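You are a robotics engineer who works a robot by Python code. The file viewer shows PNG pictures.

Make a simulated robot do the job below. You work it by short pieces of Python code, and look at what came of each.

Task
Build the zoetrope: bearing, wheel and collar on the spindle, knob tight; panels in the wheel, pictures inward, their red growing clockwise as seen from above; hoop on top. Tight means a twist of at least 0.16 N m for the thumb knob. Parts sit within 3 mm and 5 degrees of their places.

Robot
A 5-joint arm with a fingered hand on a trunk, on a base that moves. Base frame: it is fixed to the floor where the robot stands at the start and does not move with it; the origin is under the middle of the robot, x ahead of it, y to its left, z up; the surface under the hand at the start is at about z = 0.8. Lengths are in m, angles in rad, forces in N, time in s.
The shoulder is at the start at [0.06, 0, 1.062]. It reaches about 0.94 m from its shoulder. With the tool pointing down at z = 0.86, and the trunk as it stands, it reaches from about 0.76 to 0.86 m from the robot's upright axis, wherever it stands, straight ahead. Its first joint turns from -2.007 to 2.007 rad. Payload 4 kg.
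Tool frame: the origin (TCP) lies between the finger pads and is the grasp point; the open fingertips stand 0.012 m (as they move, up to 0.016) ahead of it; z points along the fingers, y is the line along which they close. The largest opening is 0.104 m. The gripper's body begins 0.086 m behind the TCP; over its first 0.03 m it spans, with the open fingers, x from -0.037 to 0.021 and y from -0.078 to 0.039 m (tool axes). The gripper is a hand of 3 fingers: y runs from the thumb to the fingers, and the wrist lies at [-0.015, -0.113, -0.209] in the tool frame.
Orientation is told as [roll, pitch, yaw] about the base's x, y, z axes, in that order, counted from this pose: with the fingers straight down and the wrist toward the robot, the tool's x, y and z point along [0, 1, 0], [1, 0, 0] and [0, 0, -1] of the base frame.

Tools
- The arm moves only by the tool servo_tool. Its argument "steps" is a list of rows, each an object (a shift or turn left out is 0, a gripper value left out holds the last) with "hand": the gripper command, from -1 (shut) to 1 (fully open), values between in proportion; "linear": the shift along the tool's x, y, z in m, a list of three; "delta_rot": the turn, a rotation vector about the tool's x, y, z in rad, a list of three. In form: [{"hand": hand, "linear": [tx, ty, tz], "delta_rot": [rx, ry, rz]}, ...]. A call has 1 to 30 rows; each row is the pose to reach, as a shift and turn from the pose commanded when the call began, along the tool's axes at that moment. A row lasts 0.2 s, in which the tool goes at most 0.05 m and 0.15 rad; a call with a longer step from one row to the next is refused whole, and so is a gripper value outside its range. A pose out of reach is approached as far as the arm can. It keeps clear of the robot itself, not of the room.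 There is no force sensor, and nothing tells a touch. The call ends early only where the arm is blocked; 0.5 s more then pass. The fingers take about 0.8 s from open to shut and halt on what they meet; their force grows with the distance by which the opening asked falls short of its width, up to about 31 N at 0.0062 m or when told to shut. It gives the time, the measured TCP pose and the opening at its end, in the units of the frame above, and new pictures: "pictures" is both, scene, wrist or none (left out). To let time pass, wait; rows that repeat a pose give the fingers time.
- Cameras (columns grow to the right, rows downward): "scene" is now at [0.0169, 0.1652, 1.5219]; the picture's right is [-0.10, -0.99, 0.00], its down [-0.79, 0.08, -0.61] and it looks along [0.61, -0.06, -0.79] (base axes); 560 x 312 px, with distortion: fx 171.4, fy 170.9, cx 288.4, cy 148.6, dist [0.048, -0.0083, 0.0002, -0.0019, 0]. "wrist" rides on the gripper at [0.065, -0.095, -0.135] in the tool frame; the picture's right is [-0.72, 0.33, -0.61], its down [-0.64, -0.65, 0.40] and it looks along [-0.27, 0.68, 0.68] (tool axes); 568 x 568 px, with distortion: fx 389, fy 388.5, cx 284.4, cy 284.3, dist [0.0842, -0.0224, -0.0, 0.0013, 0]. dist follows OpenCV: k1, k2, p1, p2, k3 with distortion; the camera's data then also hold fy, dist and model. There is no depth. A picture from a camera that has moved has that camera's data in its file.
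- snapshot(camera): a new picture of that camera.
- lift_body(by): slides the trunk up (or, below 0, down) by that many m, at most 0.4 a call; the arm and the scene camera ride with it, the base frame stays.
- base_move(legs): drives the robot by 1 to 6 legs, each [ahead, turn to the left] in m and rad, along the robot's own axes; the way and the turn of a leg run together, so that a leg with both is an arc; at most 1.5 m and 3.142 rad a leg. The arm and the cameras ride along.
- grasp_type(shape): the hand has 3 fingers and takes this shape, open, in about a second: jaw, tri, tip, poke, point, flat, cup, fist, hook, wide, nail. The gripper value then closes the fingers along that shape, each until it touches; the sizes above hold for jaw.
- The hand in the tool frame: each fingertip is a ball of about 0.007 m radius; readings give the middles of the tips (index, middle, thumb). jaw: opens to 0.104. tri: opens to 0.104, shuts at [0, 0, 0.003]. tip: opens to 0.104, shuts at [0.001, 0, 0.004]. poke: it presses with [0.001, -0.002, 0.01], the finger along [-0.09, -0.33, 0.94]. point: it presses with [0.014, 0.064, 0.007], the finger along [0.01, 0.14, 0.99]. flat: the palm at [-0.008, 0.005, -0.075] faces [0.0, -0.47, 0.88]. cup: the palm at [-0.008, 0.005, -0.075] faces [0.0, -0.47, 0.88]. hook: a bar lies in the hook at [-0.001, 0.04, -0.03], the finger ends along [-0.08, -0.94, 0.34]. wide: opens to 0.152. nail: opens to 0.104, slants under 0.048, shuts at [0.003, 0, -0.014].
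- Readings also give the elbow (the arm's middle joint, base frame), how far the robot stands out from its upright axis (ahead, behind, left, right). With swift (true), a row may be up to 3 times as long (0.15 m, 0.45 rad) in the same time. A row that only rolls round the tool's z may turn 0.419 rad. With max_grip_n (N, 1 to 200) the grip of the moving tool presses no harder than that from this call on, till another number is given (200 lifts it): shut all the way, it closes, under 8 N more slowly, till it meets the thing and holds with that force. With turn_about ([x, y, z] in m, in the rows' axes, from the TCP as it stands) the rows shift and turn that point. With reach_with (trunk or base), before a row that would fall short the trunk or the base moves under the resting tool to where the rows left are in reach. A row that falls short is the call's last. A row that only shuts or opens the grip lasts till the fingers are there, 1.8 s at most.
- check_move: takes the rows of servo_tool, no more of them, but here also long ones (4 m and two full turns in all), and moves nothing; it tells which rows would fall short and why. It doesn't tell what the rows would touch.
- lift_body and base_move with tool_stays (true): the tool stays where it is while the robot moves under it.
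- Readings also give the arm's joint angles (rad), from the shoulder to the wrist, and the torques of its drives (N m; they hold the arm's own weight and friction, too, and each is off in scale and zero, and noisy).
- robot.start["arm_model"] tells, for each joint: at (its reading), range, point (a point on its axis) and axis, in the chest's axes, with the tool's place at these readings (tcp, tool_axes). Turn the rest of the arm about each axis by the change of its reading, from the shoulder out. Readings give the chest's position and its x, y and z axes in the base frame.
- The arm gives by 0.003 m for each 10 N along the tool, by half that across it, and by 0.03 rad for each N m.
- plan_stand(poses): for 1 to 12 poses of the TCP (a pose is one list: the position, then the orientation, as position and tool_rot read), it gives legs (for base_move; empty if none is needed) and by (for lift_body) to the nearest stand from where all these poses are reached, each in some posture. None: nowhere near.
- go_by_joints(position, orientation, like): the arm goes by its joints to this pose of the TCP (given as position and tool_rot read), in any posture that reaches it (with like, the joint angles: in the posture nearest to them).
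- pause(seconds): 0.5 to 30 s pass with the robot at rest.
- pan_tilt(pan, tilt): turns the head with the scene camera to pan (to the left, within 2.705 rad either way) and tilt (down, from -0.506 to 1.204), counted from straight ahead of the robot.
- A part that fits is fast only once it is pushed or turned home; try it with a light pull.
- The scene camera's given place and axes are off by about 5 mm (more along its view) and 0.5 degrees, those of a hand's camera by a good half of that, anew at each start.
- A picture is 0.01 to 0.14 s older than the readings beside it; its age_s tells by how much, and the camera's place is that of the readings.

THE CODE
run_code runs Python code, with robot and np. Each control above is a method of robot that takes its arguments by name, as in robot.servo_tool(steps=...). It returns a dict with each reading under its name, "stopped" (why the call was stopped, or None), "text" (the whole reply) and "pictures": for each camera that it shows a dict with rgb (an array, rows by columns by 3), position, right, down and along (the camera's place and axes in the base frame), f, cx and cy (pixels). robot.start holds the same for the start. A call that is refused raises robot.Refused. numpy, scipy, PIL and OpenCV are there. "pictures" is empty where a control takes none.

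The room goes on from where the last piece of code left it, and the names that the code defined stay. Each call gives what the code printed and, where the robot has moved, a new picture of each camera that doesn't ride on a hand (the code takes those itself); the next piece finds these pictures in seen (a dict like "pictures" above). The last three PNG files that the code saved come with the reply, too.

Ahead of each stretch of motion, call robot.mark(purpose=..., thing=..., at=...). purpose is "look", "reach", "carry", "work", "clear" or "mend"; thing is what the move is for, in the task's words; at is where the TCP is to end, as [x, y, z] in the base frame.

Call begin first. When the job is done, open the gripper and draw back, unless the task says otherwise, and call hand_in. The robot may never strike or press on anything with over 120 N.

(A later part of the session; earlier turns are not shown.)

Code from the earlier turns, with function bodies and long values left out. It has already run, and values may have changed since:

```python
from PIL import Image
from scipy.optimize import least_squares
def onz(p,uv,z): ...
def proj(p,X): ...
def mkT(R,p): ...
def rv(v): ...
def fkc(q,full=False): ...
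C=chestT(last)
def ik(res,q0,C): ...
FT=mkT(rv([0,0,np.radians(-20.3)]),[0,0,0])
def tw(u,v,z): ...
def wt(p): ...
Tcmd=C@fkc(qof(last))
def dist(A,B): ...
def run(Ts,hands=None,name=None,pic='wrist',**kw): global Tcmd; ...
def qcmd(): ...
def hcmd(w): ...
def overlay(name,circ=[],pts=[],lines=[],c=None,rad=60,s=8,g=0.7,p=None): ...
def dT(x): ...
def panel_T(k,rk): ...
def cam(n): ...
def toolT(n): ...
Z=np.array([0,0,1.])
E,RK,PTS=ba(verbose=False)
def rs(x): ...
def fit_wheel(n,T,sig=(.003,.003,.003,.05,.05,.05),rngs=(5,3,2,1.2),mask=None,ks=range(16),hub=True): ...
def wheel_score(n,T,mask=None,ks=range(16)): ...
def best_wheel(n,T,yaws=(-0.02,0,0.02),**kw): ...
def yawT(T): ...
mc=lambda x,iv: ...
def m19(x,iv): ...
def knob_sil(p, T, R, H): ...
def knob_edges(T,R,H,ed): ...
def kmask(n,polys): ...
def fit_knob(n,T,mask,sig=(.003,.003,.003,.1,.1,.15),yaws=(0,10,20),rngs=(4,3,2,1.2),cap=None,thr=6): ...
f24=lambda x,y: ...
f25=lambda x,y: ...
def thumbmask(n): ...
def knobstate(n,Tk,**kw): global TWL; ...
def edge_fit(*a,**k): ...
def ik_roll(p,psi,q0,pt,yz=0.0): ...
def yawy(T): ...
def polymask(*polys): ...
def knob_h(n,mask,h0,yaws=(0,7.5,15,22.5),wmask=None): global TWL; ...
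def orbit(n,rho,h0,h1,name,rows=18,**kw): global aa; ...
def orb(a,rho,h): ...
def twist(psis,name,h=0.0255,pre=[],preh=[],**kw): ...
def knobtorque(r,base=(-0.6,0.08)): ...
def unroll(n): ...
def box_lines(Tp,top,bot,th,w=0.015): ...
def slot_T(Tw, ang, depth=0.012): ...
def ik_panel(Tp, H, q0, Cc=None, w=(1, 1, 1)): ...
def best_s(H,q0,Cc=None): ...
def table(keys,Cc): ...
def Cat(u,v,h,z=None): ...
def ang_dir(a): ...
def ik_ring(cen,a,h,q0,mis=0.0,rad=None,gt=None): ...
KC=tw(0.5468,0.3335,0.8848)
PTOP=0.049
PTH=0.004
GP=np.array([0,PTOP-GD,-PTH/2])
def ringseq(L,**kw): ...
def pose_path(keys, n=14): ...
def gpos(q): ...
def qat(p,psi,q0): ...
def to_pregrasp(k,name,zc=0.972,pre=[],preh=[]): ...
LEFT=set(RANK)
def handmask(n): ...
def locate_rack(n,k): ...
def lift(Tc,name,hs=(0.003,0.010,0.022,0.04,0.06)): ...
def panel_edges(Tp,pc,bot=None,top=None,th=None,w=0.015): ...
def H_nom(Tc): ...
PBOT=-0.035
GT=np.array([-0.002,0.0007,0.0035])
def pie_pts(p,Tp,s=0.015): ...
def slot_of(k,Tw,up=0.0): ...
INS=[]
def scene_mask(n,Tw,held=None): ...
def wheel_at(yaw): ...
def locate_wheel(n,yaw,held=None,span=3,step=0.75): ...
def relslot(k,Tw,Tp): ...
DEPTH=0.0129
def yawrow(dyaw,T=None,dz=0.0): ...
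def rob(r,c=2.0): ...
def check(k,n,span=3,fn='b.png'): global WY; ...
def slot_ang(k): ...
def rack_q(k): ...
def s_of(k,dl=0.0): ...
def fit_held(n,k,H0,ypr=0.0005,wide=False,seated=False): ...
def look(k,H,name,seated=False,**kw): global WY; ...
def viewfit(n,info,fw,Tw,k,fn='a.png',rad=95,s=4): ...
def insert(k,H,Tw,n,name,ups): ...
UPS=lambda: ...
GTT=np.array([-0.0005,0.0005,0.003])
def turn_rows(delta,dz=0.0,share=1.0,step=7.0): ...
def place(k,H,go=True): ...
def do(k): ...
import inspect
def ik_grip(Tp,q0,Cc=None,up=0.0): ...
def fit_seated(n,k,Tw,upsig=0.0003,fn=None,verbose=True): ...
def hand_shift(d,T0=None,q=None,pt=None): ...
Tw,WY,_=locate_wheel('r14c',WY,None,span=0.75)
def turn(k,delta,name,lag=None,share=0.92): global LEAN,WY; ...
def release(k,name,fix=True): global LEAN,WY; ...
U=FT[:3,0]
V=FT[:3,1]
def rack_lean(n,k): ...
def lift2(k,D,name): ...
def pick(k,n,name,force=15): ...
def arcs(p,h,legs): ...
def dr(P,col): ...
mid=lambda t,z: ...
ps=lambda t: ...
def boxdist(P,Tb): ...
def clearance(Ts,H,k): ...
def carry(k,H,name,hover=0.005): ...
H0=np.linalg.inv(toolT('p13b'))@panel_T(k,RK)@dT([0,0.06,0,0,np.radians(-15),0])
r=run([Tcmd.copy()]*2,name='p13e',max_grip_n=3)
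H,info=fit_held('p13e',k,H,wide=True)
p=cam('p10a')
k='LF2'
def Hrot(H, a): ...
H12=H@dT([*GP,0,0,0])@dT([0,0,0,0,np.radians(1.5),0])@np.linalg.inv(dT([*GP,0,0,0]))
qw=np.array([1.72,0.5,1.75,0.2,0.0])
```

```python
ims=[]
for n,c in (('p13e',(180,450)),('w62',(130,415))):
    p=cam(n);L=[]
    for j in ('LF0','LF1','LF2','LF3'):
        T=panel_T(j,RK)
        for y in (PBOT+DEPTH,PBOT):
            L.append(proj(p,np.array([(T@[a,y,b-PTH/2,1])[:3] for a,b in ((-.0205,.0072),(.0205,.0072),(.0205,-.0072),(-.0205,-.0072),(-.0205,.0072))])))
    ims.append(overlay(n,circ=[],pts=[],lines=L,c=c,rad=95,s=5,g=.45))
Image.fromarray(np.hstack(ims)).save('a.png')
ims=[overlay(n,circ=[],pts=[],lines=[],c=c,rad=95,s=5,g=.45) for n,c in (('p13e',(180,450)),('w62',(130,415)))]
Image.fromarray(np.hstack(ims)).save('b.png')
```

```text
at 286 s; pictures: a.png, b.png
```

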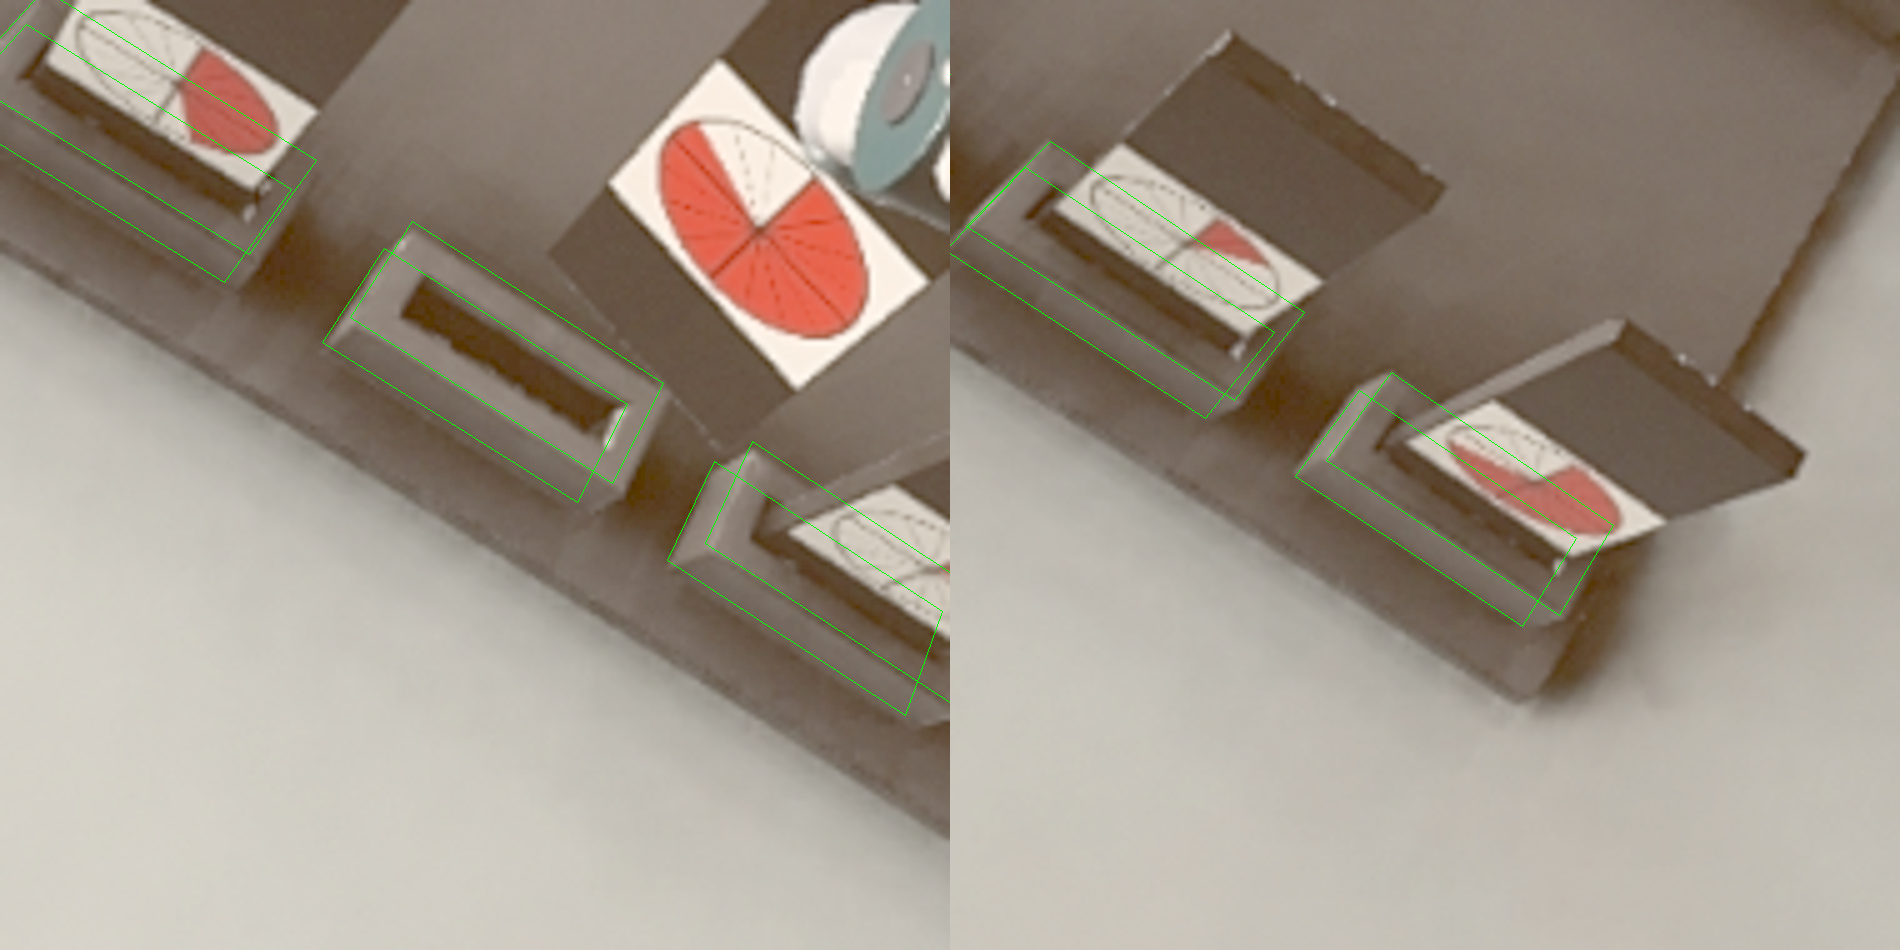

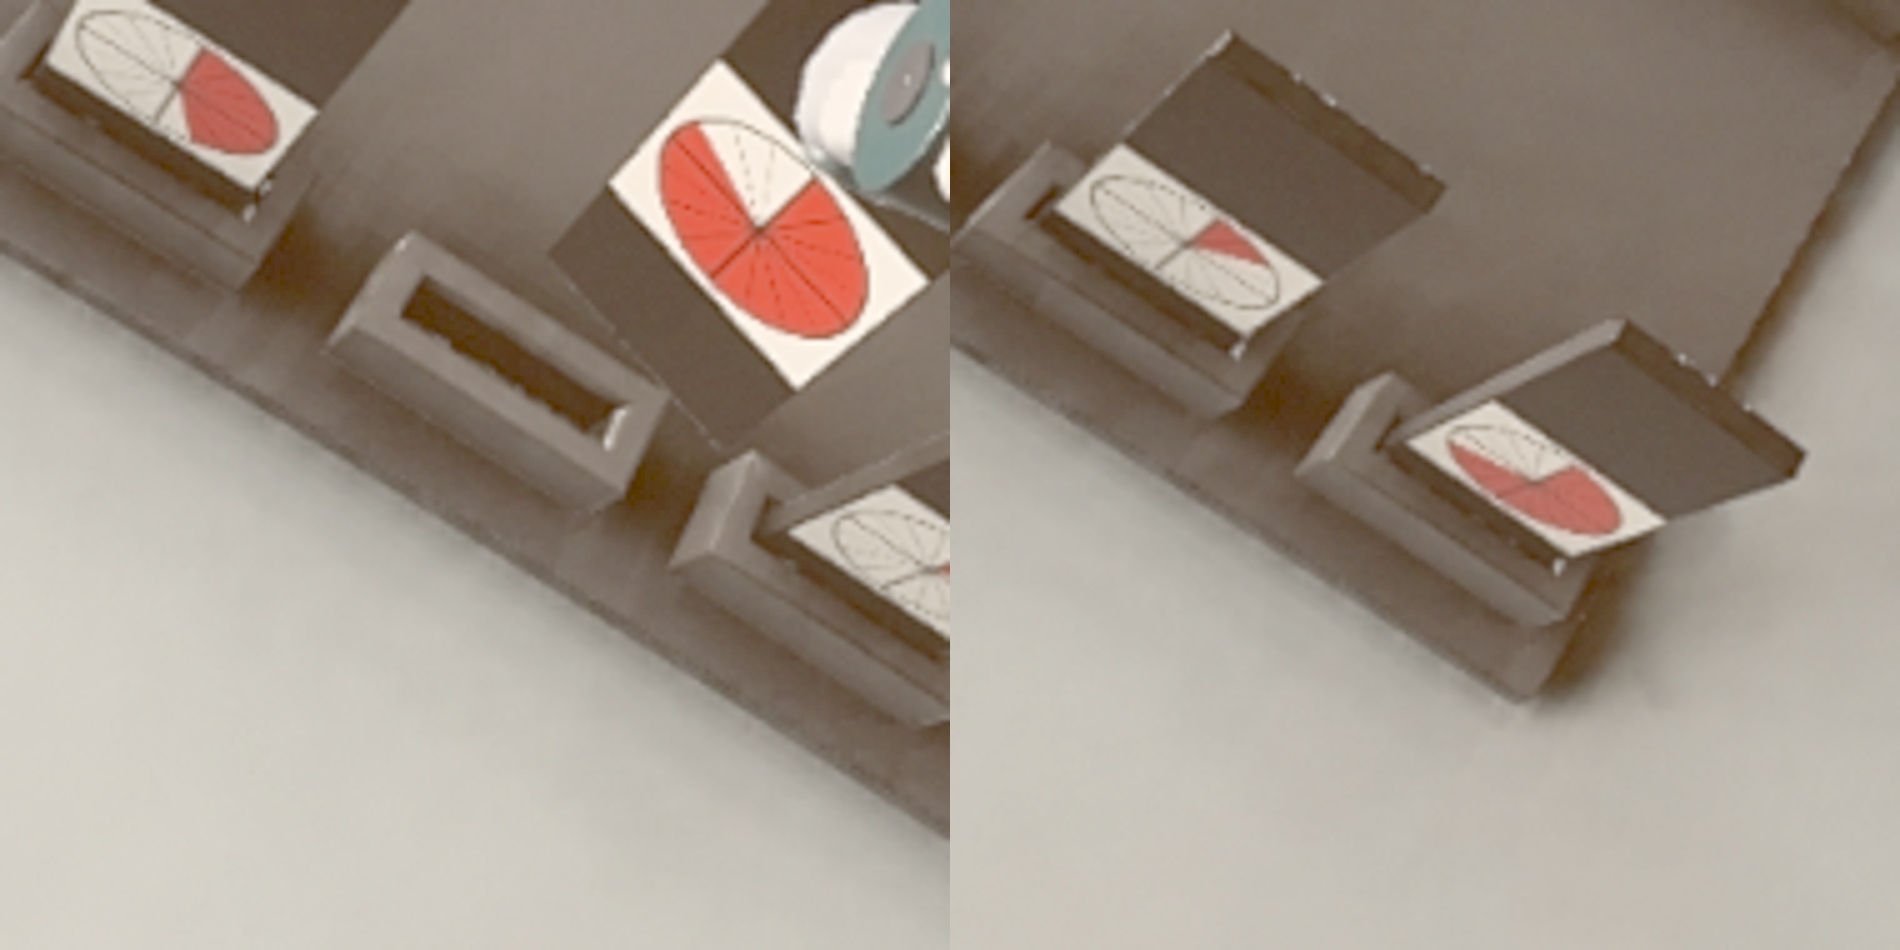

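```python
def ik_upright(Hh,g,q):
    def res(T):
        P=T@Hh;return np.r_[(P@np.r_[GP,1])[:3]-g,0.3*P[:2,1]]
    return ik(res,q,C)
o=np.array([0.0015*U[0]+0.0005*V[0],0.0015*U[1]+0.0005*V[1],0.0007])
L=GP[1]-PBOT;gc=tw(0.520,0.665,0.8058+L)-o
g0=(Tcmd@H@np.r_[GP,1])[:3]
seq=[(g0+(gc-g0)*np.array([.45,.45,.12]),0),(g0+(gc-g0)*np.array([.9,.9,.5]),0),(gc+0.010*Z,0),(gc+0.002*Z,0),(gc-0.0015*Z,0),(gc-0.0018*Z,-3),(gc-0.002*Z,-7),(gc-0.0022*Z,-11),(gc-0.0025*Z,-15),(gc-0.0025*Z,-17.5),(gc-0.0025*Z,-18),(gc+0.008*Z,-18),(gc+0.035*Z,-18),(gc+0.060*Z,-18)]
q=qcmd();Ts=[]
for g,a in seq:
    q,e=ik_upright(Hrot(H,np.radians(a)),g,q);Ts.append(C@fkc(q));P=Ts[-1]@Hrot(H,np.radians(a))
    print(np.round(q,2),'%.4f'%e,'yaw %.1f'%np.degrees(np.arctan2(*(FT[:3,:3].T@-P[:3,2])[1::-1])),'phi %.1f'%np.degrees(np.arcsin(Ts[-1][2,0])))
print([np.round(dist(a,b),3).tolist() for a,b in zip([Tcmd]+Ts[:-1],Ts)], clearance(Ts[:5],H,k))
```

```text
[ 1.02  0.09  2.45 -0.16  0.29] 0.0000 yaw -19.2 phi 11.4
[ 1.03  0.21  2.39 -0.22  0.29] 0.0000 yaw -19.5 phi 11.4
[ 1.03  0.27  2.38 -0.27  0.29] 0.0000 yaw -19.6 phi 11.4
[ 1.03  0.29  2.38 -0.3   0.29] 0.0000 yaw -19.6 phi 11.4
[ 1.03  0.31  2.38 -0.31  0.29] 0.0000 yaw -19.6 phi 11.4
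[ 1.02  0.3   2.36 -0.26  0.22] 0.0000 yaw -16.5 phi 8.6
[ 1.02  0.31  2.33 -0.21  0.13] 0.0000 yaw -12.0 phi 4.8
[ 1.01  0.31  2.31 -0.16  0.03] 0.0000 yaw -7.0 phi 1.0
[ 1.    0.31  2.29 -0.12 -0.08] 0.0000 yaw -1.7 phi -2.8
[ 0.99  0.31  2.28 -0.11 -0.15] 0.0000 yaw 1.8 phi -5.2
[ 0.99  0.31  2.28 -0.1  -0.16] 0.0000 yaw 2.5 phi -5.6
[ 0.99  0.28  2.28 -0.07 -0.16] 0.0000 yaw 2.5 phi -5.6
[ 0.99  0.22  2.27  0.01 -0.16] 0.0000 yaw 2.5 phi -5.6
[ 0.99  0.16  2.25  0.08 -0.16] 0.0000 yaw 2.5 phi -5.6
[[0.023, 0.13], [0.032, 0.005], [0.02, 0.001], [0.008, 0.0], [0.003, 0.0], [0.001, 0.075], [0.001, 0.105], [0.001, 0.111], [0.001, 0.116], [0.0, 0.075], [0.0, 0.015], [0.011, 0.0], [0.027, 0.0], [0.025, 0.0]] (np.float64(0.021962055197692645), 2, 0)
at 286 s; pictures: none, as the robot has not moved
```

```python
robot.mark(purpose='mend',thing='panel with 13 red sectors',at=list(map(float,Ts[10][:3,3])))
r=run(Ts,name='p13f');print(r['fingertips'])
H,info=fit_held('p13f',k,Hrot(H,np.radians(-15)),wide=True)
Image.fromarray(overlay('p13f',circ=info['circ'],pts=info['pts'],lines=info['lines'],c=(235,380),rad=80,s=5,g=.55)).save('c.png')
print(best_s(H,qw)[0],slot_ang(k))
```

```text
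t=289.0 stop None tab [0.5224 0.6689 0.9438] grip 0.0017 q [ 0.993  0.166  2.241  0.079 -0.161]
   err mm(table) [4.  0.  1.6] rot mrad(tool) [-1.9  0.5  2. ] chest [0.2131, 0.4493, 1.0616] tq [ -0.61 -10.98  -6.04  -0.51   0.11]
[[0.0064, 0.0087, 0.0031], [-0.0106, 0.0018, 0.004], [0.0003, -0.01, 0.0023]]
held LF2 pie e 11 edges 43 med 0.20 grip pt [-3.5 -0.9  4.2] yp -0.7 rot [ -2.1 -18.3  -1. ] bottom [-1.9 -3.3 76.2] scale [0.007 0.002]
-45.166062382065995 -38.64064854215479
at 289 s; pictures: scene, c.png
```

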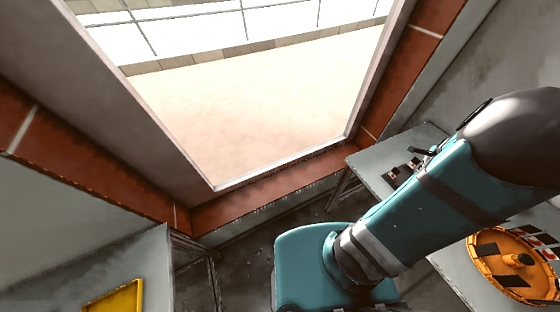

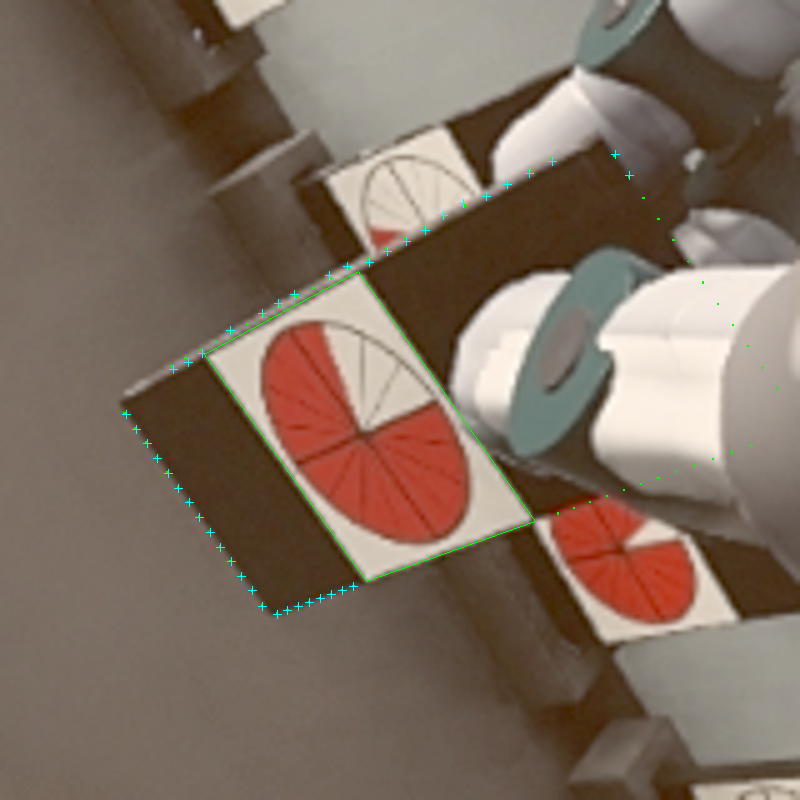

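```python
r=run([Tcmd.copy()],name='p13h',max_grip_n=10);print(r['fingertips'])
H,info=fit_held('p13h',k,H,wide=True)
Image.fromarray(overlay('p13h',circ=info['circ'],pts=info['pts'],lines=info['lines'],c=(235,380),rad=80,s=5,g=.55)).save('c.png')
print(best_s(H,qw)[0],slot_ang(k))
```

```text
t=289.4 stop None tab [0.5199 0.6684 0.9442] grip 0.0013 q [ 0.993  0.166  2.243  0.079 -0.161]
   err mm(table) [ 1.6 -0.5  2. ] rot mrad(tool) [-2.6  2.5  5. ] chest [0.213, 0.4493, 1.0616] tq [ -0.71 -10.24  -6.31  -0.62   0.08]
[[0.0055, 0.0065, 0.0023], [-0.0106, 0.0018, 0.004], [0.0014, -0.0077, 0.0026]]
held LF2 pie e 12 edges 42 med 0.16 grip pt [-3.4 -0.5  4.4] yp -0.2 rot [ -2.  -18.2  -1.3] bottom [-1.4 -2.7 76.3] scale [0.006 0.002]
-44.53041962932342 -38.64064854215479
at 289 s; pictures: scene, c.png
```

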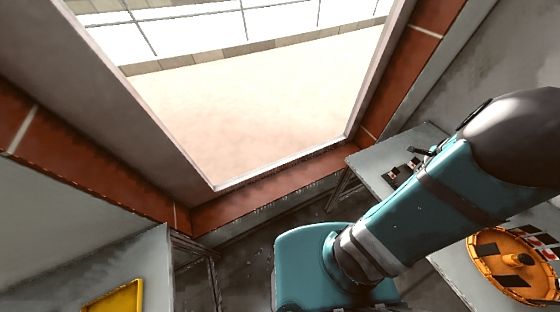

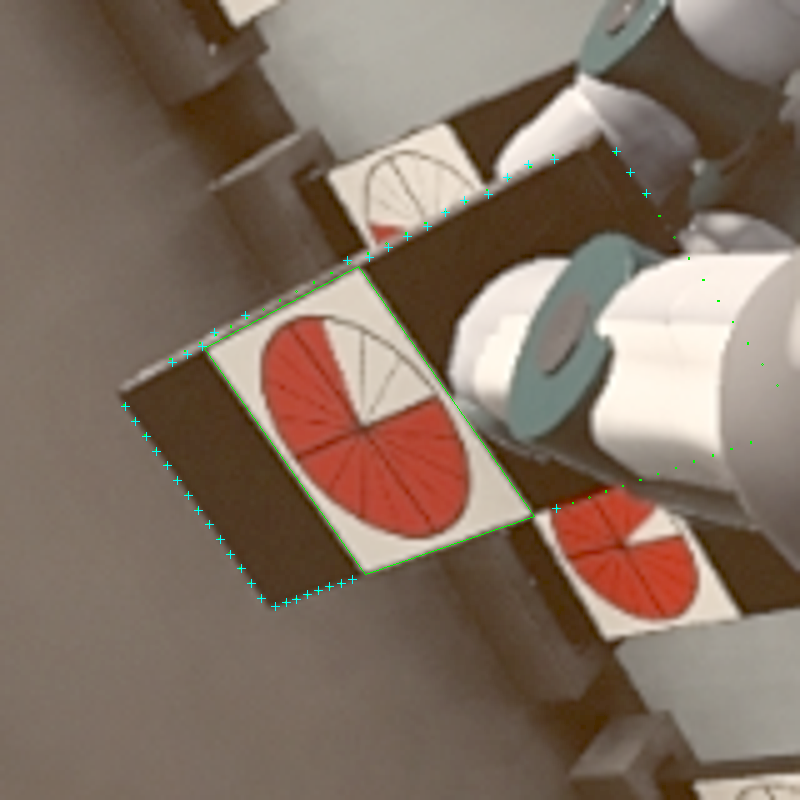

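```python
src=inspect.getsource(carry).replace('c2[0]>0.004','c2[0]>0.0028').replace('c1[0]>0.007','c1[0]>0.006');exec(src)
H,Tw,n,ok=place(k,H)
```

```text
planned rot err [ 0.1 -1.7  2.4] best s -44.5 slot at -38.6
clearance (np.float64(0.009642184427360931), 12, 12) (np.float64(0.005114847997754256), 12, 16) 17
t=293.3 stop None tab [0.624  0.2768 0.9527] grip 0.0012 q [ 1.698  0.51   1.695  0.265 -0.103]
   err mm(table) [-0.7 -0.6  0.6] rot mrad(tool) [-2.8  6.1  6.2] chest [0.2129, 0.4493, 1.0616] tq [ -0.3  -16.77  -6.78  -0.68   0.08]
held LF2 pie e 13 edges 23 med 0.05 grip pt [-2.7 -1.3  3.2] yp -1.2 rot [ -1.6 -15.9  -3.6] bottom [ 2.  -2.6 75.1] scale [0.    0.001]
wheel yaw -196.32 centre [0.5467 0.3329 0.8859] tilt [ 0.0021 -0.0012] score 47/59 [44, 47, 44, 45, 34]
panel rel seat: bottom (along, up, inward) mm [-2.1 17.8  1.7] top [-1.7 17.8  2.2] rot deg [ 0.4  0.4 -0.2]
rot err [-0.   0.1 -0.2] off [-0.0001 -0.0002  0.0014]
t=295.0 stop None tab [0.6247 0.2735 0.9342] grip 0.0014 q [ 1.703  0.545  1.698  0.229 -0.099]
   err mm(table) [ 0.2 -0.7 -0.1] rot mrad(tool) [-3.   1.8  0.8] chest [0.213, 0.4493, 1.0616] tq [ -0.47 -16.46  -6.75  -0.74   0.1 ]
held LF2 pie e 13 edges 24 med 0.08 grip pt [-2.5 -1.4  3.3] yp -1.3 rot [ -2.2 -16.2  -3.6] bottom [ 2.3 -3.5 75.1] scale [0.002 0.001]
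wheel yaw -196.21 centre [0.5455 0.3323 0.8836] tilt [ 0.0027 -0.0011] score 53/63 [50, 53, 51, 28, 29]
panel rel seat: bottom (along, up, inward) mm [ 0.  -0.5 -0.5] top [ 0.2 -0.5 -0.8] rot deg [-0.2 -0.5 -0.1]
SEATED
at 295 s; pictures: scene, a.png
```

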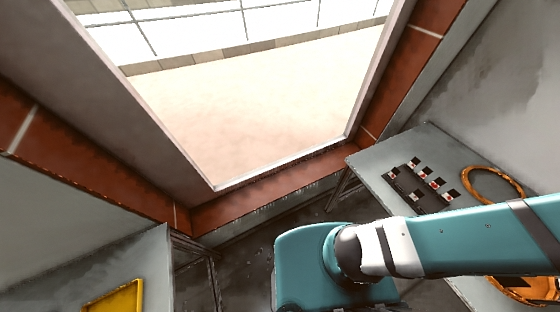

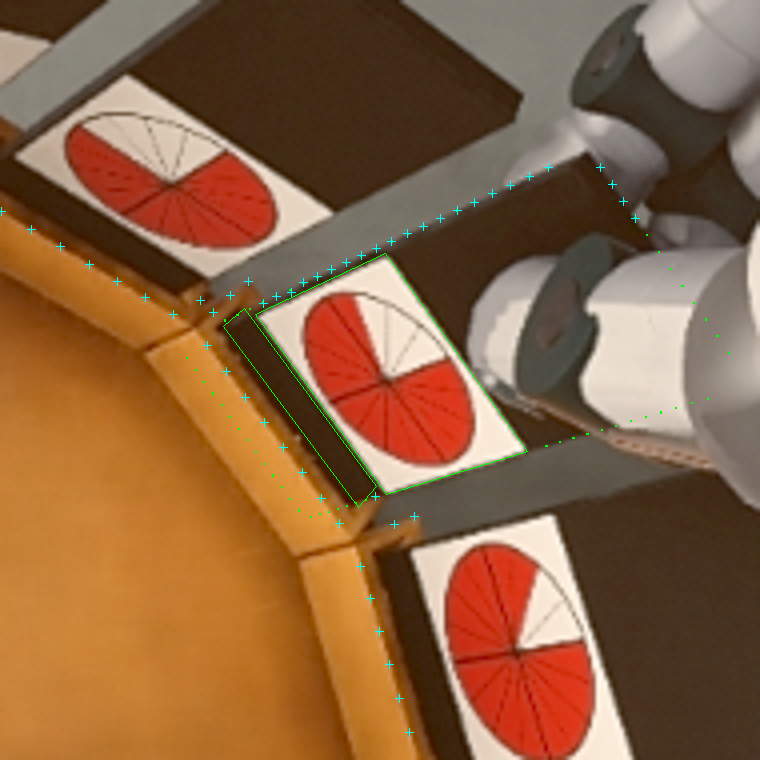

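```python
d=s_of('LB1')-slot_ang('LB1');print(d, s_of('LF1'))
for sh in (0.92,0.8,0.7):
    Ts=turn_rows(d+2.5,share=sh);print(sh,len(Ts))
Ts=turn_rows(d+2.5+5,share=0.92)
T=Ts[-1]
pts={'cam':[0.065,-0.095,-0.135],'b1':[-0.037,-0.078,-0.086],'b2':[0.021,-0.078,-0.086],'b3':[-0.037,0.039,-0.086],'b4':[0.021,0.039,-0.086]}
for a,b in pts.items(): print(a,wt((T@np.r_[b,1])[:3]))
```

```text
53.58715034989527 -31.275150486893192
phi -4 -> -49 q [ 1.5   0.45  2.08 -0.42 -1.07]
0.92 11
phi -4 -> -37 q [ 1.51  0.44  1.99 -0.19 -0.89]
0.8 10
phi -4 -> -30 q [ 1.52  0.45  1.93 -0.06 -0.75]
0.7 10
phi -4 -> -58 q [ 1.48  0.47  2.17 -0.65 -1.2 ]
cam [0.4716 0.4473 0.9467]
b1 [0.5374 0.3763 1.0077]
b2 [0.5214 0.4024 0.9585]
b3 [0.635  0.4408 1.0101]
b4 [0.619  0.4669 0.9608]
at 295 s; pictures: none, as the robot has not moved
```

```python
turn('LF2',d,'t13',lag=2.6,share=0.70)
print(WY,slot_ang('LB1'),s_of('LB1'))
```

```text
phi -4 -> -30 q [ 1.51  0.45  1.93 -0.07 -0.75]
t=297.4 stop None tab [0.6389 0.3678 0.9343] grip 0.0 q [ 1.513  0.454  1.925 -0.066 -0.752]
   err mm(table) [1.5 0.5 1. ] rot mrad(tool) [1.5 0.5 2.7] chest [0.213, 0.4492, 1.0616] tq [ -1.28 -15.15  -5.93  -0.62   0.12]
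[[0.0067, 0.0086, 0.0038], [-0.0112, 0.0007, 0.0039], [-0.0003, -0.0083, 0.0032]]
wheel yaw -143.36 centre [0.5477 0.3338 0.8866] tilt [0.0007 0.0016] score 25/35 [10, 9, 15, 25, 20, 22, 24, 17, 19, 18, 16, 14, 12]
turn error -0.7
seated 13 pie e 15 edges 1 bottom [ 0.7  0.2 -0.4] top [-4.2 -0.   1.8] rot [ 1.5 -0.1  3.3] pie res 0.8
-143.35668755170406 -30.856687551704056 -30.13793478757965
at 297 s; pictures: scene, a.png
```

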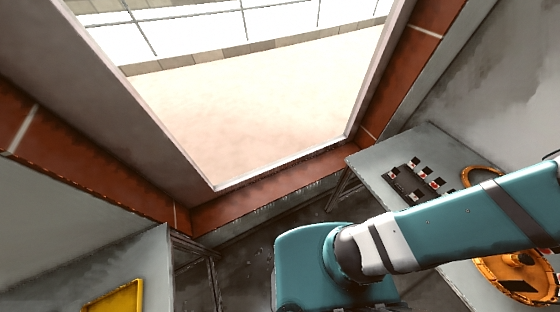

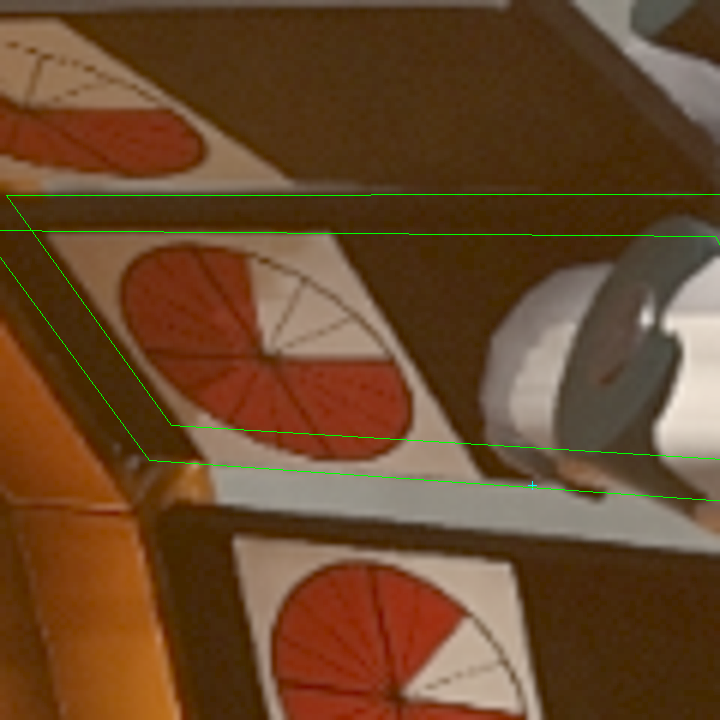

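```python
release('LF2','r13')
Tw,_,fw=locate_wheel('r13',WY,None,span=0.75)
print(WY,slot_ang('LB1'))
p=cam('r13');L=[]
for j in INS: 
    S_=slot_of(j,Tw)
    if (S_[:3,3]-p['position'])@p['along']>0.08: L+=[proj(p,l) for l in box_lines(S_,PTOP,PBOT+DEPTH,PTH)]
Image.fromarray(overlay('r13',circ=[],pts=list(fw[2][0][0][fw[2][0][2]]),lines=L,c=(200,370),rad=200,s=3,g=.6)).save('a.png')
```

```text
set upright by [ 0.002  -0.0017  0.    ]
t=299.8 stop None tab [0.6403 0.3658 0.9623] grip 0.0191 q [ 1.515  0.405  1.901  0.007 -0.749]
   err mm(table) [ 0.9  0.1 -1. ] rot mrad(tool) [-2.6  5.3  7.4] chest [0.213, 0.4493, 1.0616] tq [ -0.5  -14.73  -7.08  -0.69   0.06]
wheel yaw -143.74 centre [0.5472 0.3322 0.8854] tilt [0.0012 0.0009] score 44/52 [43, 39, 41, 33, 28]
seated 13 pie e 8 edges 37 bottom [ 0.9 -0.6 -0. ] top [ 0.2 -0.6  0.1] rot [ 0.1 -0.2  0.5] pie res 1.1
wheel yaw -143.77 centre [0.5473 0.3321 0.8852] tilt [0.0007 0.0003] score 43/51 [39, 42, 29]
-143.74342381493926 -31.243423814939263
at 300 s; pictures: scene, b.png, a.png
```

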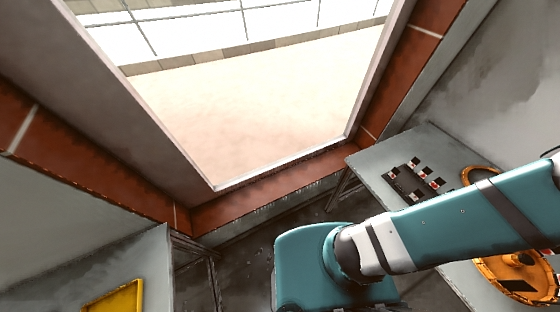

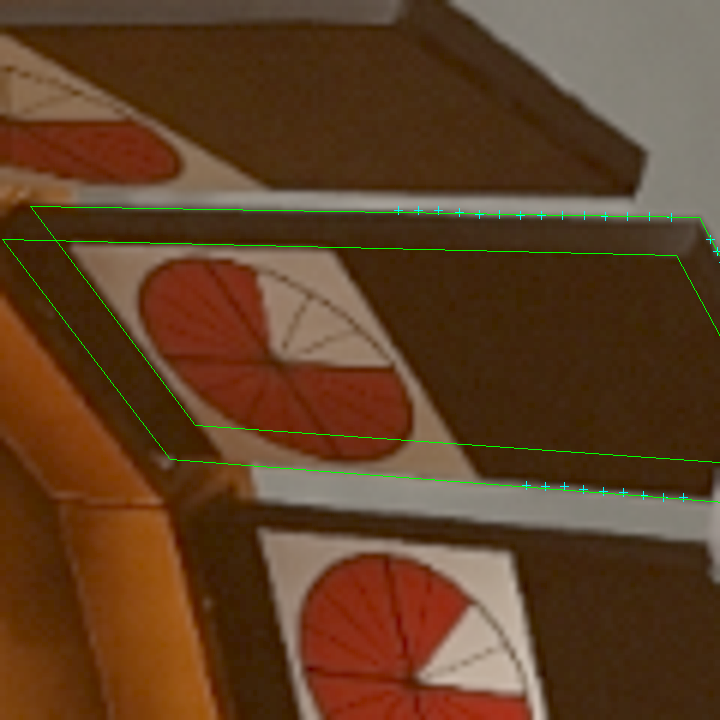

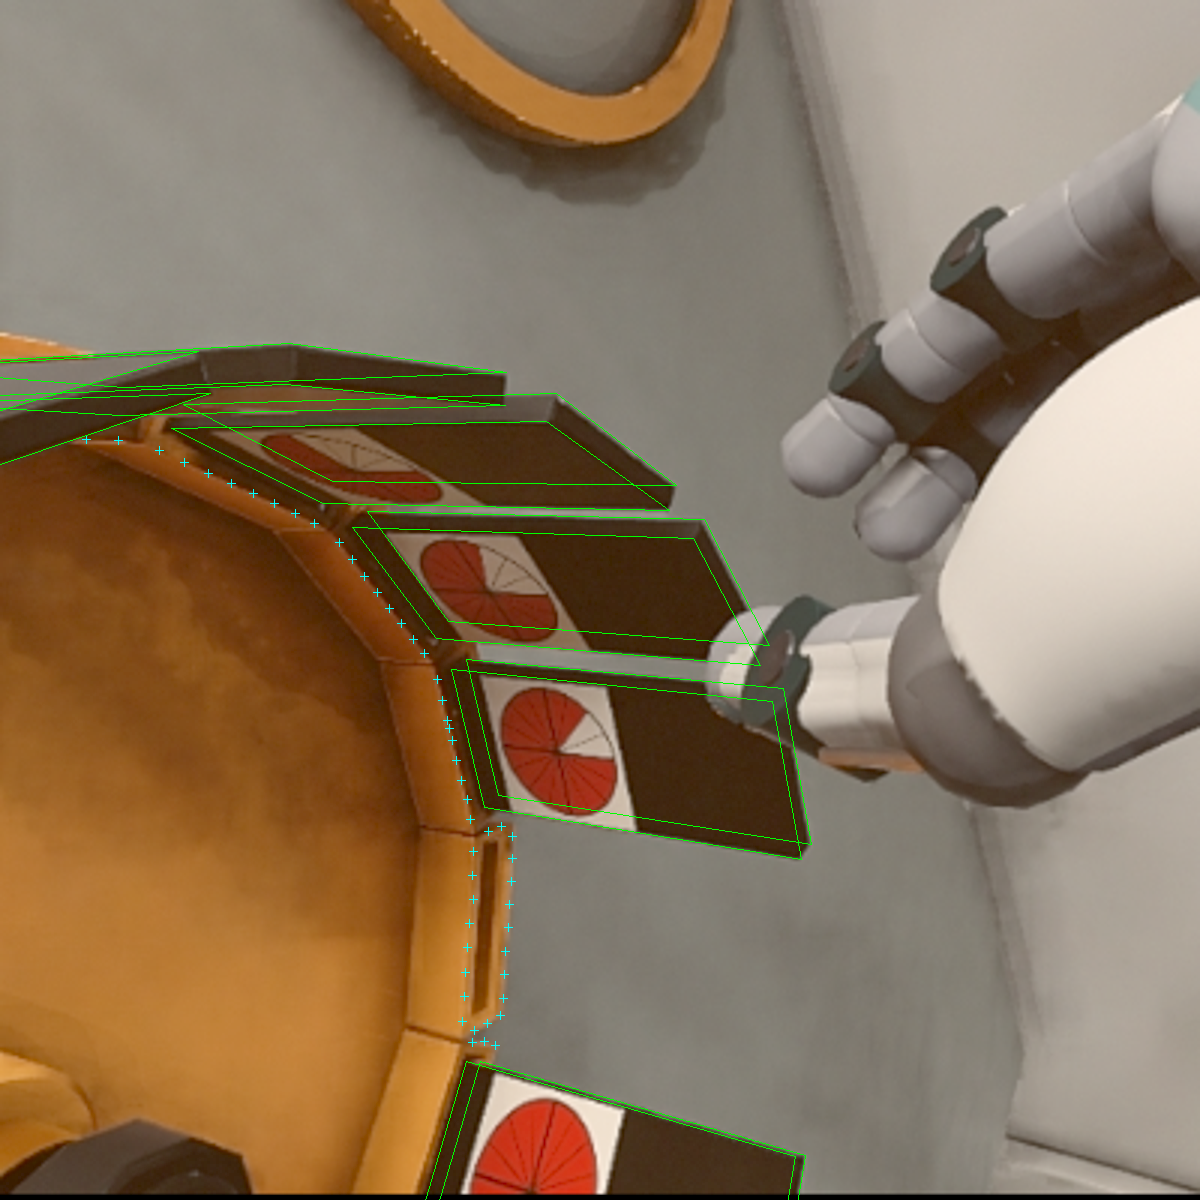

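```python
def pick(k,n,name,force=11):
    Tp=locate_rack(n,k);T=toolT(n)
    o=(T@np.r_[GT,1])[:3]-(Tcmd@np.r_[GT,1])[:3]
    dl=float(np.clip((slot_ang(k)-s_of(k))/1.2,-3,3));print('slot %.1f ideal %.1f yaw bias %.1f'%(slot_ang(k),s_of(k),dl))
    Tc=panel_T(k,RK)@dT([0,0,0,0,np.radians(dl),0]);Tc[:3,3]=Tp[:3,3]-o-0.0005*Tp[:3,2];print('off',FT[:3,:3].T@(panel_T(k,RK)[:3,3]-Tc[:3,3]))
    q=qcmd();Ts=[]
    for u in (0.014,0.004,0,0): q,e=ik_grip(Tc,q,up=u);Ts.append(C@fkc(q))
    r=run(Ts,[hcmd(0.018)]*3+[-1],name=name+'g',max_grip_n=force);print(r['fingertips'])
    H,D=rack_lean(name+'g',k)
    ft=np.array(r['fingertips'])
    assert r['grip_width']<0.0045 and abs(ft[0,1]-ft[1,1])<0.003 and ft[0,2]-ft[1,2]>-0.0025,'ODD GRIP'
    return lift3(k,H,D,name)
def lift3(k,H,D,name):
    lift2(k,D,name);LEFT.discard(k)
    H,info=fit_held(name,k,H,wide=True)
    Image.fromarray(overlay(name,circ=info['circ'],pts=info['pts'],lines=info['lines'],c=(235,380),rad=70,s=5,g=.55)).save('c.png')
    return H,info
H,Tw,n,ok=do('LB1')
```

```text
t=302.7 stop None tab [0.5919 0.606  0.9105] grip 0.0191 q [1.155 0.372 2.068 0.051 0.077]
   err mm(table) [ 1.3 -1.2  3.3] rot mrad(tool) [-1.2  2.   4.2] chest [0.2129, 0.4493, 1.0616] tq [ -0.06 -13.71  -5.8   -0.58   0.05]
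rack fit [('LB1', 11), ('LB2', 14)] shift mm [ 0.1 -0.1  1.7 -0.  -0.  -0. ] res [ 0. -0.  0.  0.]
slot -31.2 ideal -30.1 yaw bias -0.9
off [ 0.0015 -0.0002  0.0018]
t=305.1 stop None tab [0.5924 0.6082 0.8821] grip 0.0004 q [ 1.152  0.431  2.082 -0.03   0.098]
   err mm(table) [ 1.8 -0.3  2.2] rot mrad(tool) [-7.2 -0.3  2.5] chest [0.213, 0.4493, 1.0616] tq [ -0.52 -14.18  -5.57  -0.47   0.05]
[[0.0063, 0.0053, 0.0042], [-0.0118, 0.006, 0.0041], [0.0, -0.0095, 0.0032]]
held LB1 pie e 11 edges 21 med 0.08 grip pt [-3.4 -0.7  3.5] yp -0.7 rot [0.1 0.6 2.5] bottom [-6.6 -0.6 75.4] scale [-0.  0.]
in rack: shift [ 0.5 -0.4  1.3] rot [ 0.7 -0.7 -0.8]
t=306.7 stop None tab [0.5954 0.6087 0.9434] grip 0.0004 q [1.154 0.311 2.046 0.131 0.098]
   err mm(table) [3.2 0.  3.5] rot mrad(tool) [-6.2 -0.2  2.5] chest [0.2131, 0.4493, 1.0616] tq [ -0.55 -12.55  -6.56  -0.6    0.08]
[[0.0067, 0.0052, 0.004], [-0.0122, 0.0046, 0.0039], [0.0, -0.0095, 0.0032]]
held LB1 pie e 11 edges 49 med 0.07 grip pt [-3.2 -1.1  3.7] yp -1.0 rot [-1.3  0.4  1.8] bottom [-5.5 -2.7 75.7] scale [0.001 0.001]
planned rot err [-0.   0.8 -1.1] best s -28.2 slot at -31.2
clearance (np.float64(0.010223040484415507), 16, 11) (np.float64(0.006496536997247549), 16, 15) 16
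t=310.2 stop None tab [0.6311 0.2823 0.9538] grip 0.0004 q [1.698 0.515 1.695 0.258 0.093]
   err mm(table) [ 1.1 -0.4  1.9] rot mrad(tool) [-5.1  6.9  4.5] chest [0.2131, 0.4492, 1.0616] tq [ -0.28 -16.38  -6.88  -0.72   0.07]
held LB1 pie e 11 edges 23 med 0.05 grip pt [-3.2 -1.2  3.7] yp -1.1 rot [-2.6 -0.2  1.1] bottom [-4.6 -4.5 75.6] scale [ 0.    -0.001]
wheel yaw -143.77 centre [0.5457 0.3339 0.8847] tilt [0.0027 0.0022] score 45/50 [32, 43, 44, 34, 25]
panel rel seat: bottom (along, up, inward) mm [ 0.1 17.4  0.7] top [ 3.5 17.3 -0.8] rot deg [-1.  -0.2 -2.3]
rot err [-0.   1.  -1.4] off [0.0009 0.0002 0.0008]
t=311.4 stop None tab [0.6306 0.2829 0.9351] grip 0.0004 q [1.696 0.534 1.726 0.19  0.08 ]
   err mm(table) [ 1.4 -0.9  0.5] rot mrad(tool) [-1.8  8.4  8.5] chest [0.213, 0.4493, 1.0616] tq [ -0.21 -16.65  -6.85  -0.61   0.11]
held LB1 pie e 13 edges 24 med 0.06 grip pt [-3.2 -1.2  3.6] yp -1.1 rot [-2.3 -0.4  0.8] bottom [-4.2 -4.1 75.5] scale [ 0.001 -0.001]
wheel yaw -143.76 centre [0.5467 0.3339 0.8846] tilt [0.0026 0.0009] score 44/50 [32, 32, 44, 44, 31]
panel rel seat: bottom (along, up, inward) mm [-0.3  0.2  0.2] top [3.  0.1 0.8] rot deg [ 0.4  0.2 -2.2]
SEATED
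at 311 s; pictures: scene, c.png, a.png
```

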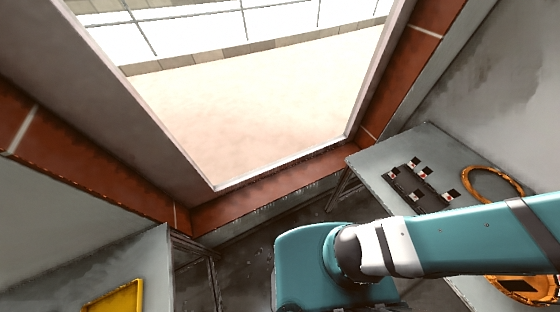

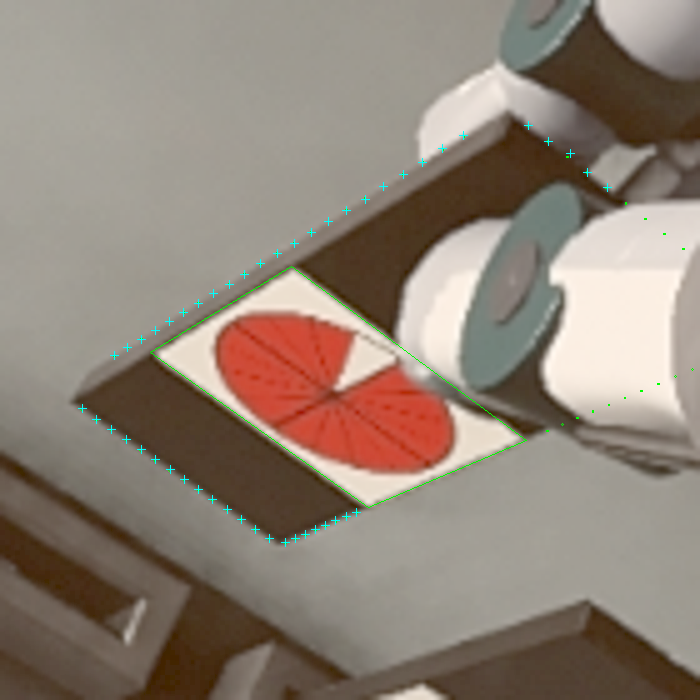

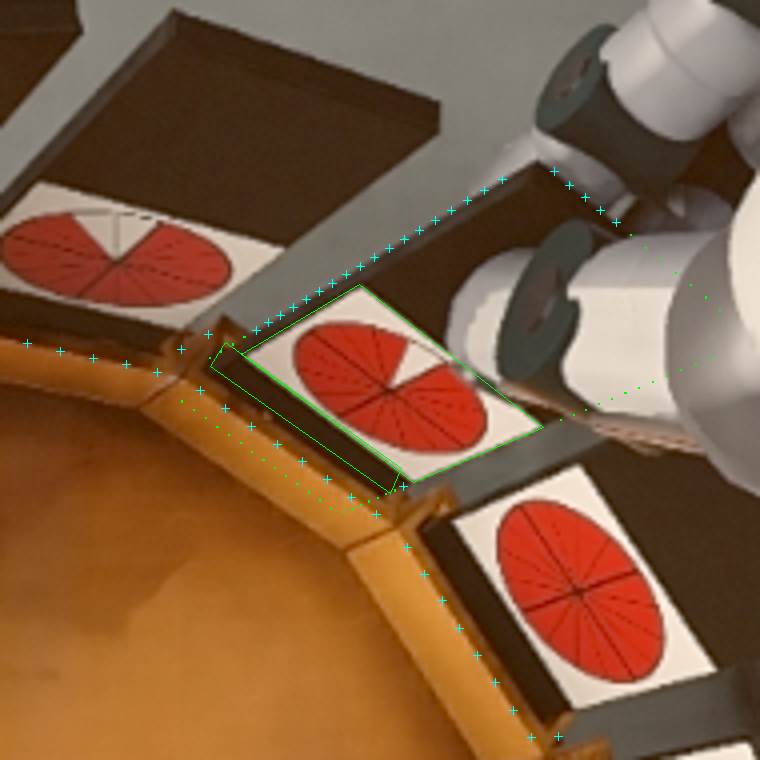

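```python
INS.append('LB1');n='p15d'
Tw,WY,_=locate_wheel(n,WY,toolT(n)@H,span=0.75)
o=(toolT(n)@np.r_[GT,1])[:3]-(Tcmd@np.r_[GT,1])[:3]
q=qcmd();Ts=[Tcmd.copy()];S15=slot_of('LB1',Tw);cw=Tw[:3,3]
for t in (0.12,0.4,0.7,0.93,1.0):
    R=mkT(np.eye(3),cw)@mkT(rv([0,0,-t*np.pi/8]),[0,0,0])@mkT(np.eye(3),-cw)
    S_=R@S15;S_[:3,3]-=o
    q,e=ik_grip(S_,q,up=0.0005);Ts.append(C@fkc(q))
Ts.append(Ts[-1].copy())
print([np.round(dist(a,b),3).tolist() for a,b in zip([Tcmd]+Ts[:-1],Ts)],np.round(q,2),np.degrees(np.arcsin(Ts[-1][2,0])))
robot.mark(purpose='reach',thing='wheel, by the panel with 16 red sectors',at=list(map(float,Ts[-1][:3,3])))
r=run(Ts,[hcmd(0.022)]*5+[hcmd(0.016),-1],name='g16',max_grip_n=8);print(r['fingertips'])
Tw,WY,_=locate_wheel('g16',WY,None,span=1.5)
fit_seated('g16','LB1',Tw,upsig=0.002,fn='b.png');fit_seated('g16','RF3',Tw,fn='a.png');
```

```text
wheel yaw -143.80 centre [0.5467 0.3339 0.8846] tilt [0.0028 0.0009] score 44/50 [42, 44, 43]
[[0.0, 0.0], [0.004, 0.092], [0.011, 0.129], [0.012, 0.141], [0.009, 0.11], [0.003, 0.034], [0.0, 0.0]] [1.78 0.49 1.82 0.12 0.49] 17.9414443458171
t=315.1 stop None tab [0.6036 0.2569 0.9359] grip 0.0019 q [1.775 0.492 1.822 0.119 0.503]
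   err mm(table) [0.2 0.4 0.8] rot mrad(tool) [0.5 3.9 5.1] chest [0.2131, 0.4492, 1.0616] tq [ -0.43 -15.61  -6.79  -0.78   0.06]
[[0.0058, 0.0048, 0.004], [-0.011, 0.0063, 0.0026], [0.0, -0.0095, 0.0032]]
wheel yaw -144.06 centre [0.5446 0.3339 0.8857] tilt [ 0.     -0.0001] score 56/69 [51, 55, 47, 25, 25]
seated 15 pie e 16 edges 48 bottom [-0.1 -1.5 -0.2] top [ 0.2 -1.5 -0.4] rot [-0.1  0.6 -0.2] pie res 0.5
seated 16 pie e 12 edges 15 bottom [ 0.  -0.1 -0.1] top [ 0.4 -0.1  1.9] rot [ 1.3  0.4 -0.3] pie res 1.0
at 315 s; pictures: scene, b.png, a.png
```

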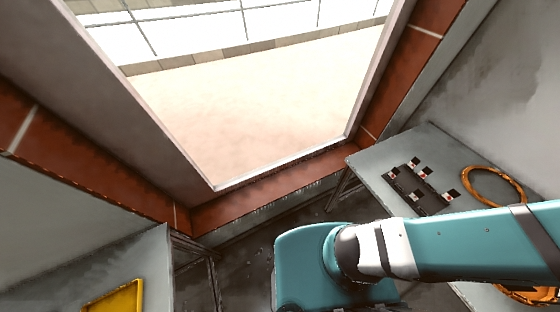

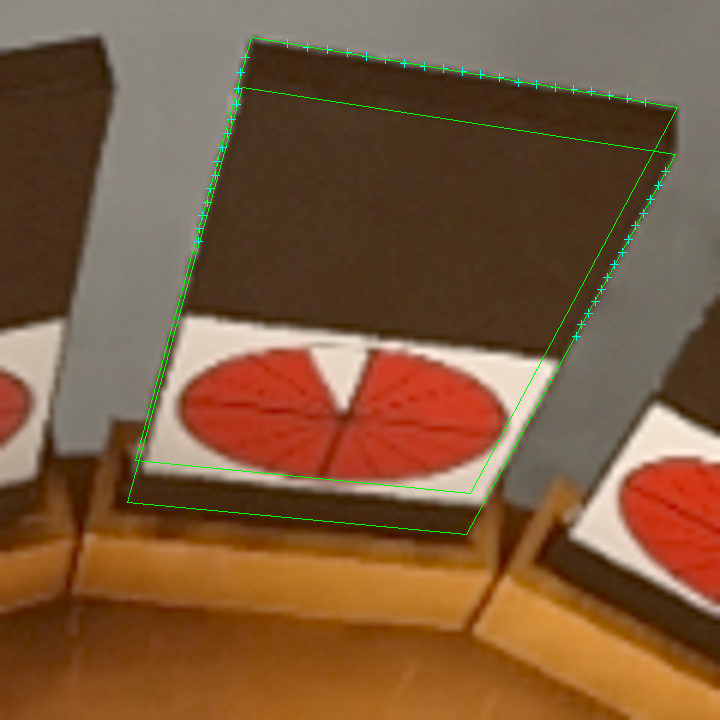

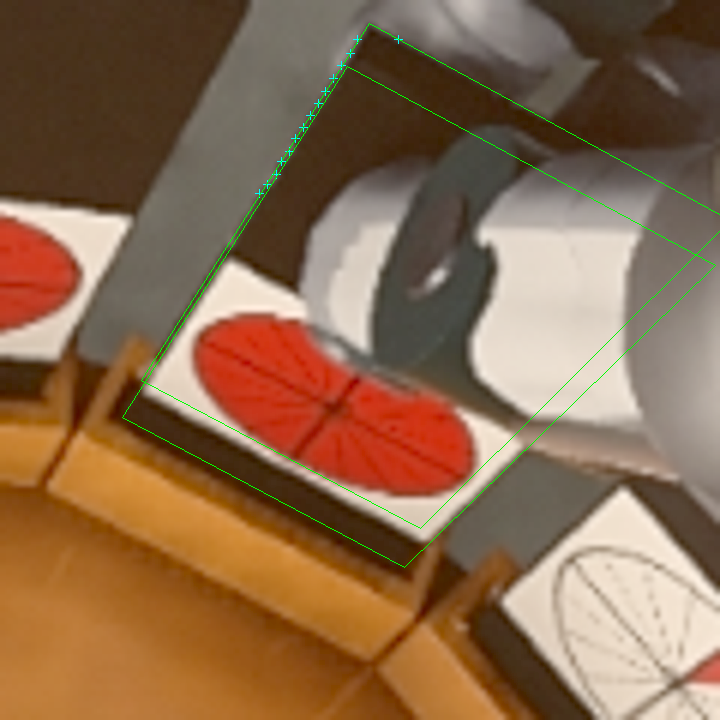

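```python
OFFW=FT[:3,:3]@np.array([0.0009,0.0002,0.0009]);OFFR=FT[:3,:3]@np.array([0.0022,0.0003,0.0012])
DR=0.0
def turn_rows(delta,dz=0.0,share=1.0,step=7.0):
    cen=KC-OFFW
    g0=(Tcmd@np.r_[GTT,1])[:3];y0=Tcmd[:3,1].copy();q=qcmd();Ts=[]
    rad=g0-cen;rad[2]=0;rad/=np.linalg.norm(rad)
    n=max(2,int(np.ceil(abs(delta)/step))+1);w=np.ones(n);w[0]=0.5;w[-1]=0.4
    if n>4: w[-2]=0.8
    for t in np.cumsum(w)/w.sum():
        R=rv([0,0,np.radians(delta*t)]);g=cen+R@(g0-cen+rad*DR*min(1,3*t))+dz*t*Z;y=rv([0,0,np.radians(delta*t*share)])@y0
        q,e=ik(lambda T:np.r_[T[:3,3]+T[:3,:3]@GTT-g,0.3*(T[:3,1]-y)],q,C);Ts.append(C@fkc(q))
        if e>5e-4: print('IK!',e)
    d=[dist(a,b)[1] for a,b in zip([Tcmd]+Ts[:-1],Ts)]
    if max(d)>0.145: return turn_rows(delta,dz,share,step*0.85)
    print('phi %.0f -> %.0f'%(np.degrees(np.arcsin(Tcmd[2,0])),np.degrees(np.arcsin(Ts[-1][2,0]))),'q',np.round(q,2))
    return Ts
DR=0.0012
d=(s_of('LF1')-slot_ang('LF1'))%360;print(d)
turn('RF3',d,'t16b',lag=3.0,share=0.87)
release('RF3','r16b')
print(WY,slot_ang('LF1'),s_of('LF1'))
```

```text
67.76812440264023
phi 18 -> -21 q [ 1.53  0.47  1.83  0.11 -0.56]
t=318.0 stop None tab [0.6398 0.3645 0.936 ] grip 0.0014 q [ 1.529  0.473  1.829  0.112 -0.555]
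   err mm(table) [ 1.6 -0.1  1.6] rot mrad(tool) [-1.5  6.2  7.2] chest [0.213, 0.4492, 1.0616] tq [ -1.   -15.23  -6.38  -0.58   0.06]
[[0.0058, 0.0048, 0.004], [-0.0107, 0.0075, 0.0043], [-0.0001, -0.0099, 0.0026]]
wheel yaw -77.52 centre [0.5459 0.3337 0.8851] tilt [-0.0038  0.0254] score 37/45 [24, 32, 37, 37, 37, 36, 26, 32, 24, 17, 12, 14, 15]
turn error -1.2
seated 16 pie e 10 edges 2 bottom [ 0.5 -0.  -0.1] top [-3.8 -0.1  1.1] rot [0.8 0.2 3. ] pie res 0.9
t=319.9 stop None tab [0.6387 0.366  0.9664] grip 0.021 q [ 1.529  0.421  1.812  0.182 -0.555]
   err mm(table) [0.5 1.4 2. ] rot mrad(tool) [-2.2  6.   5.4] chest [0.2131, 0.4493, 1.0616] tq [ -0.22 -14.95  -7.19  -0.57   0.05]
wheel yaw -77.03 centre [0.5465 0.3312 0.885 ] tilt [0.0001 0.0006] score 41/47 [39, 40, 40, 39, 27]
seated 16 pie e 8 edges 31 bottom [ 0.4 -0.7 -0.1] top [ 0.3 -0.7 -0.3] rot [-0.1  0.   0.1] pie res 0.9
-77.02683393163993 -32.02683393163994 -31.284019679597137
at 320 s; pictures: scene, a.png, b.png
```

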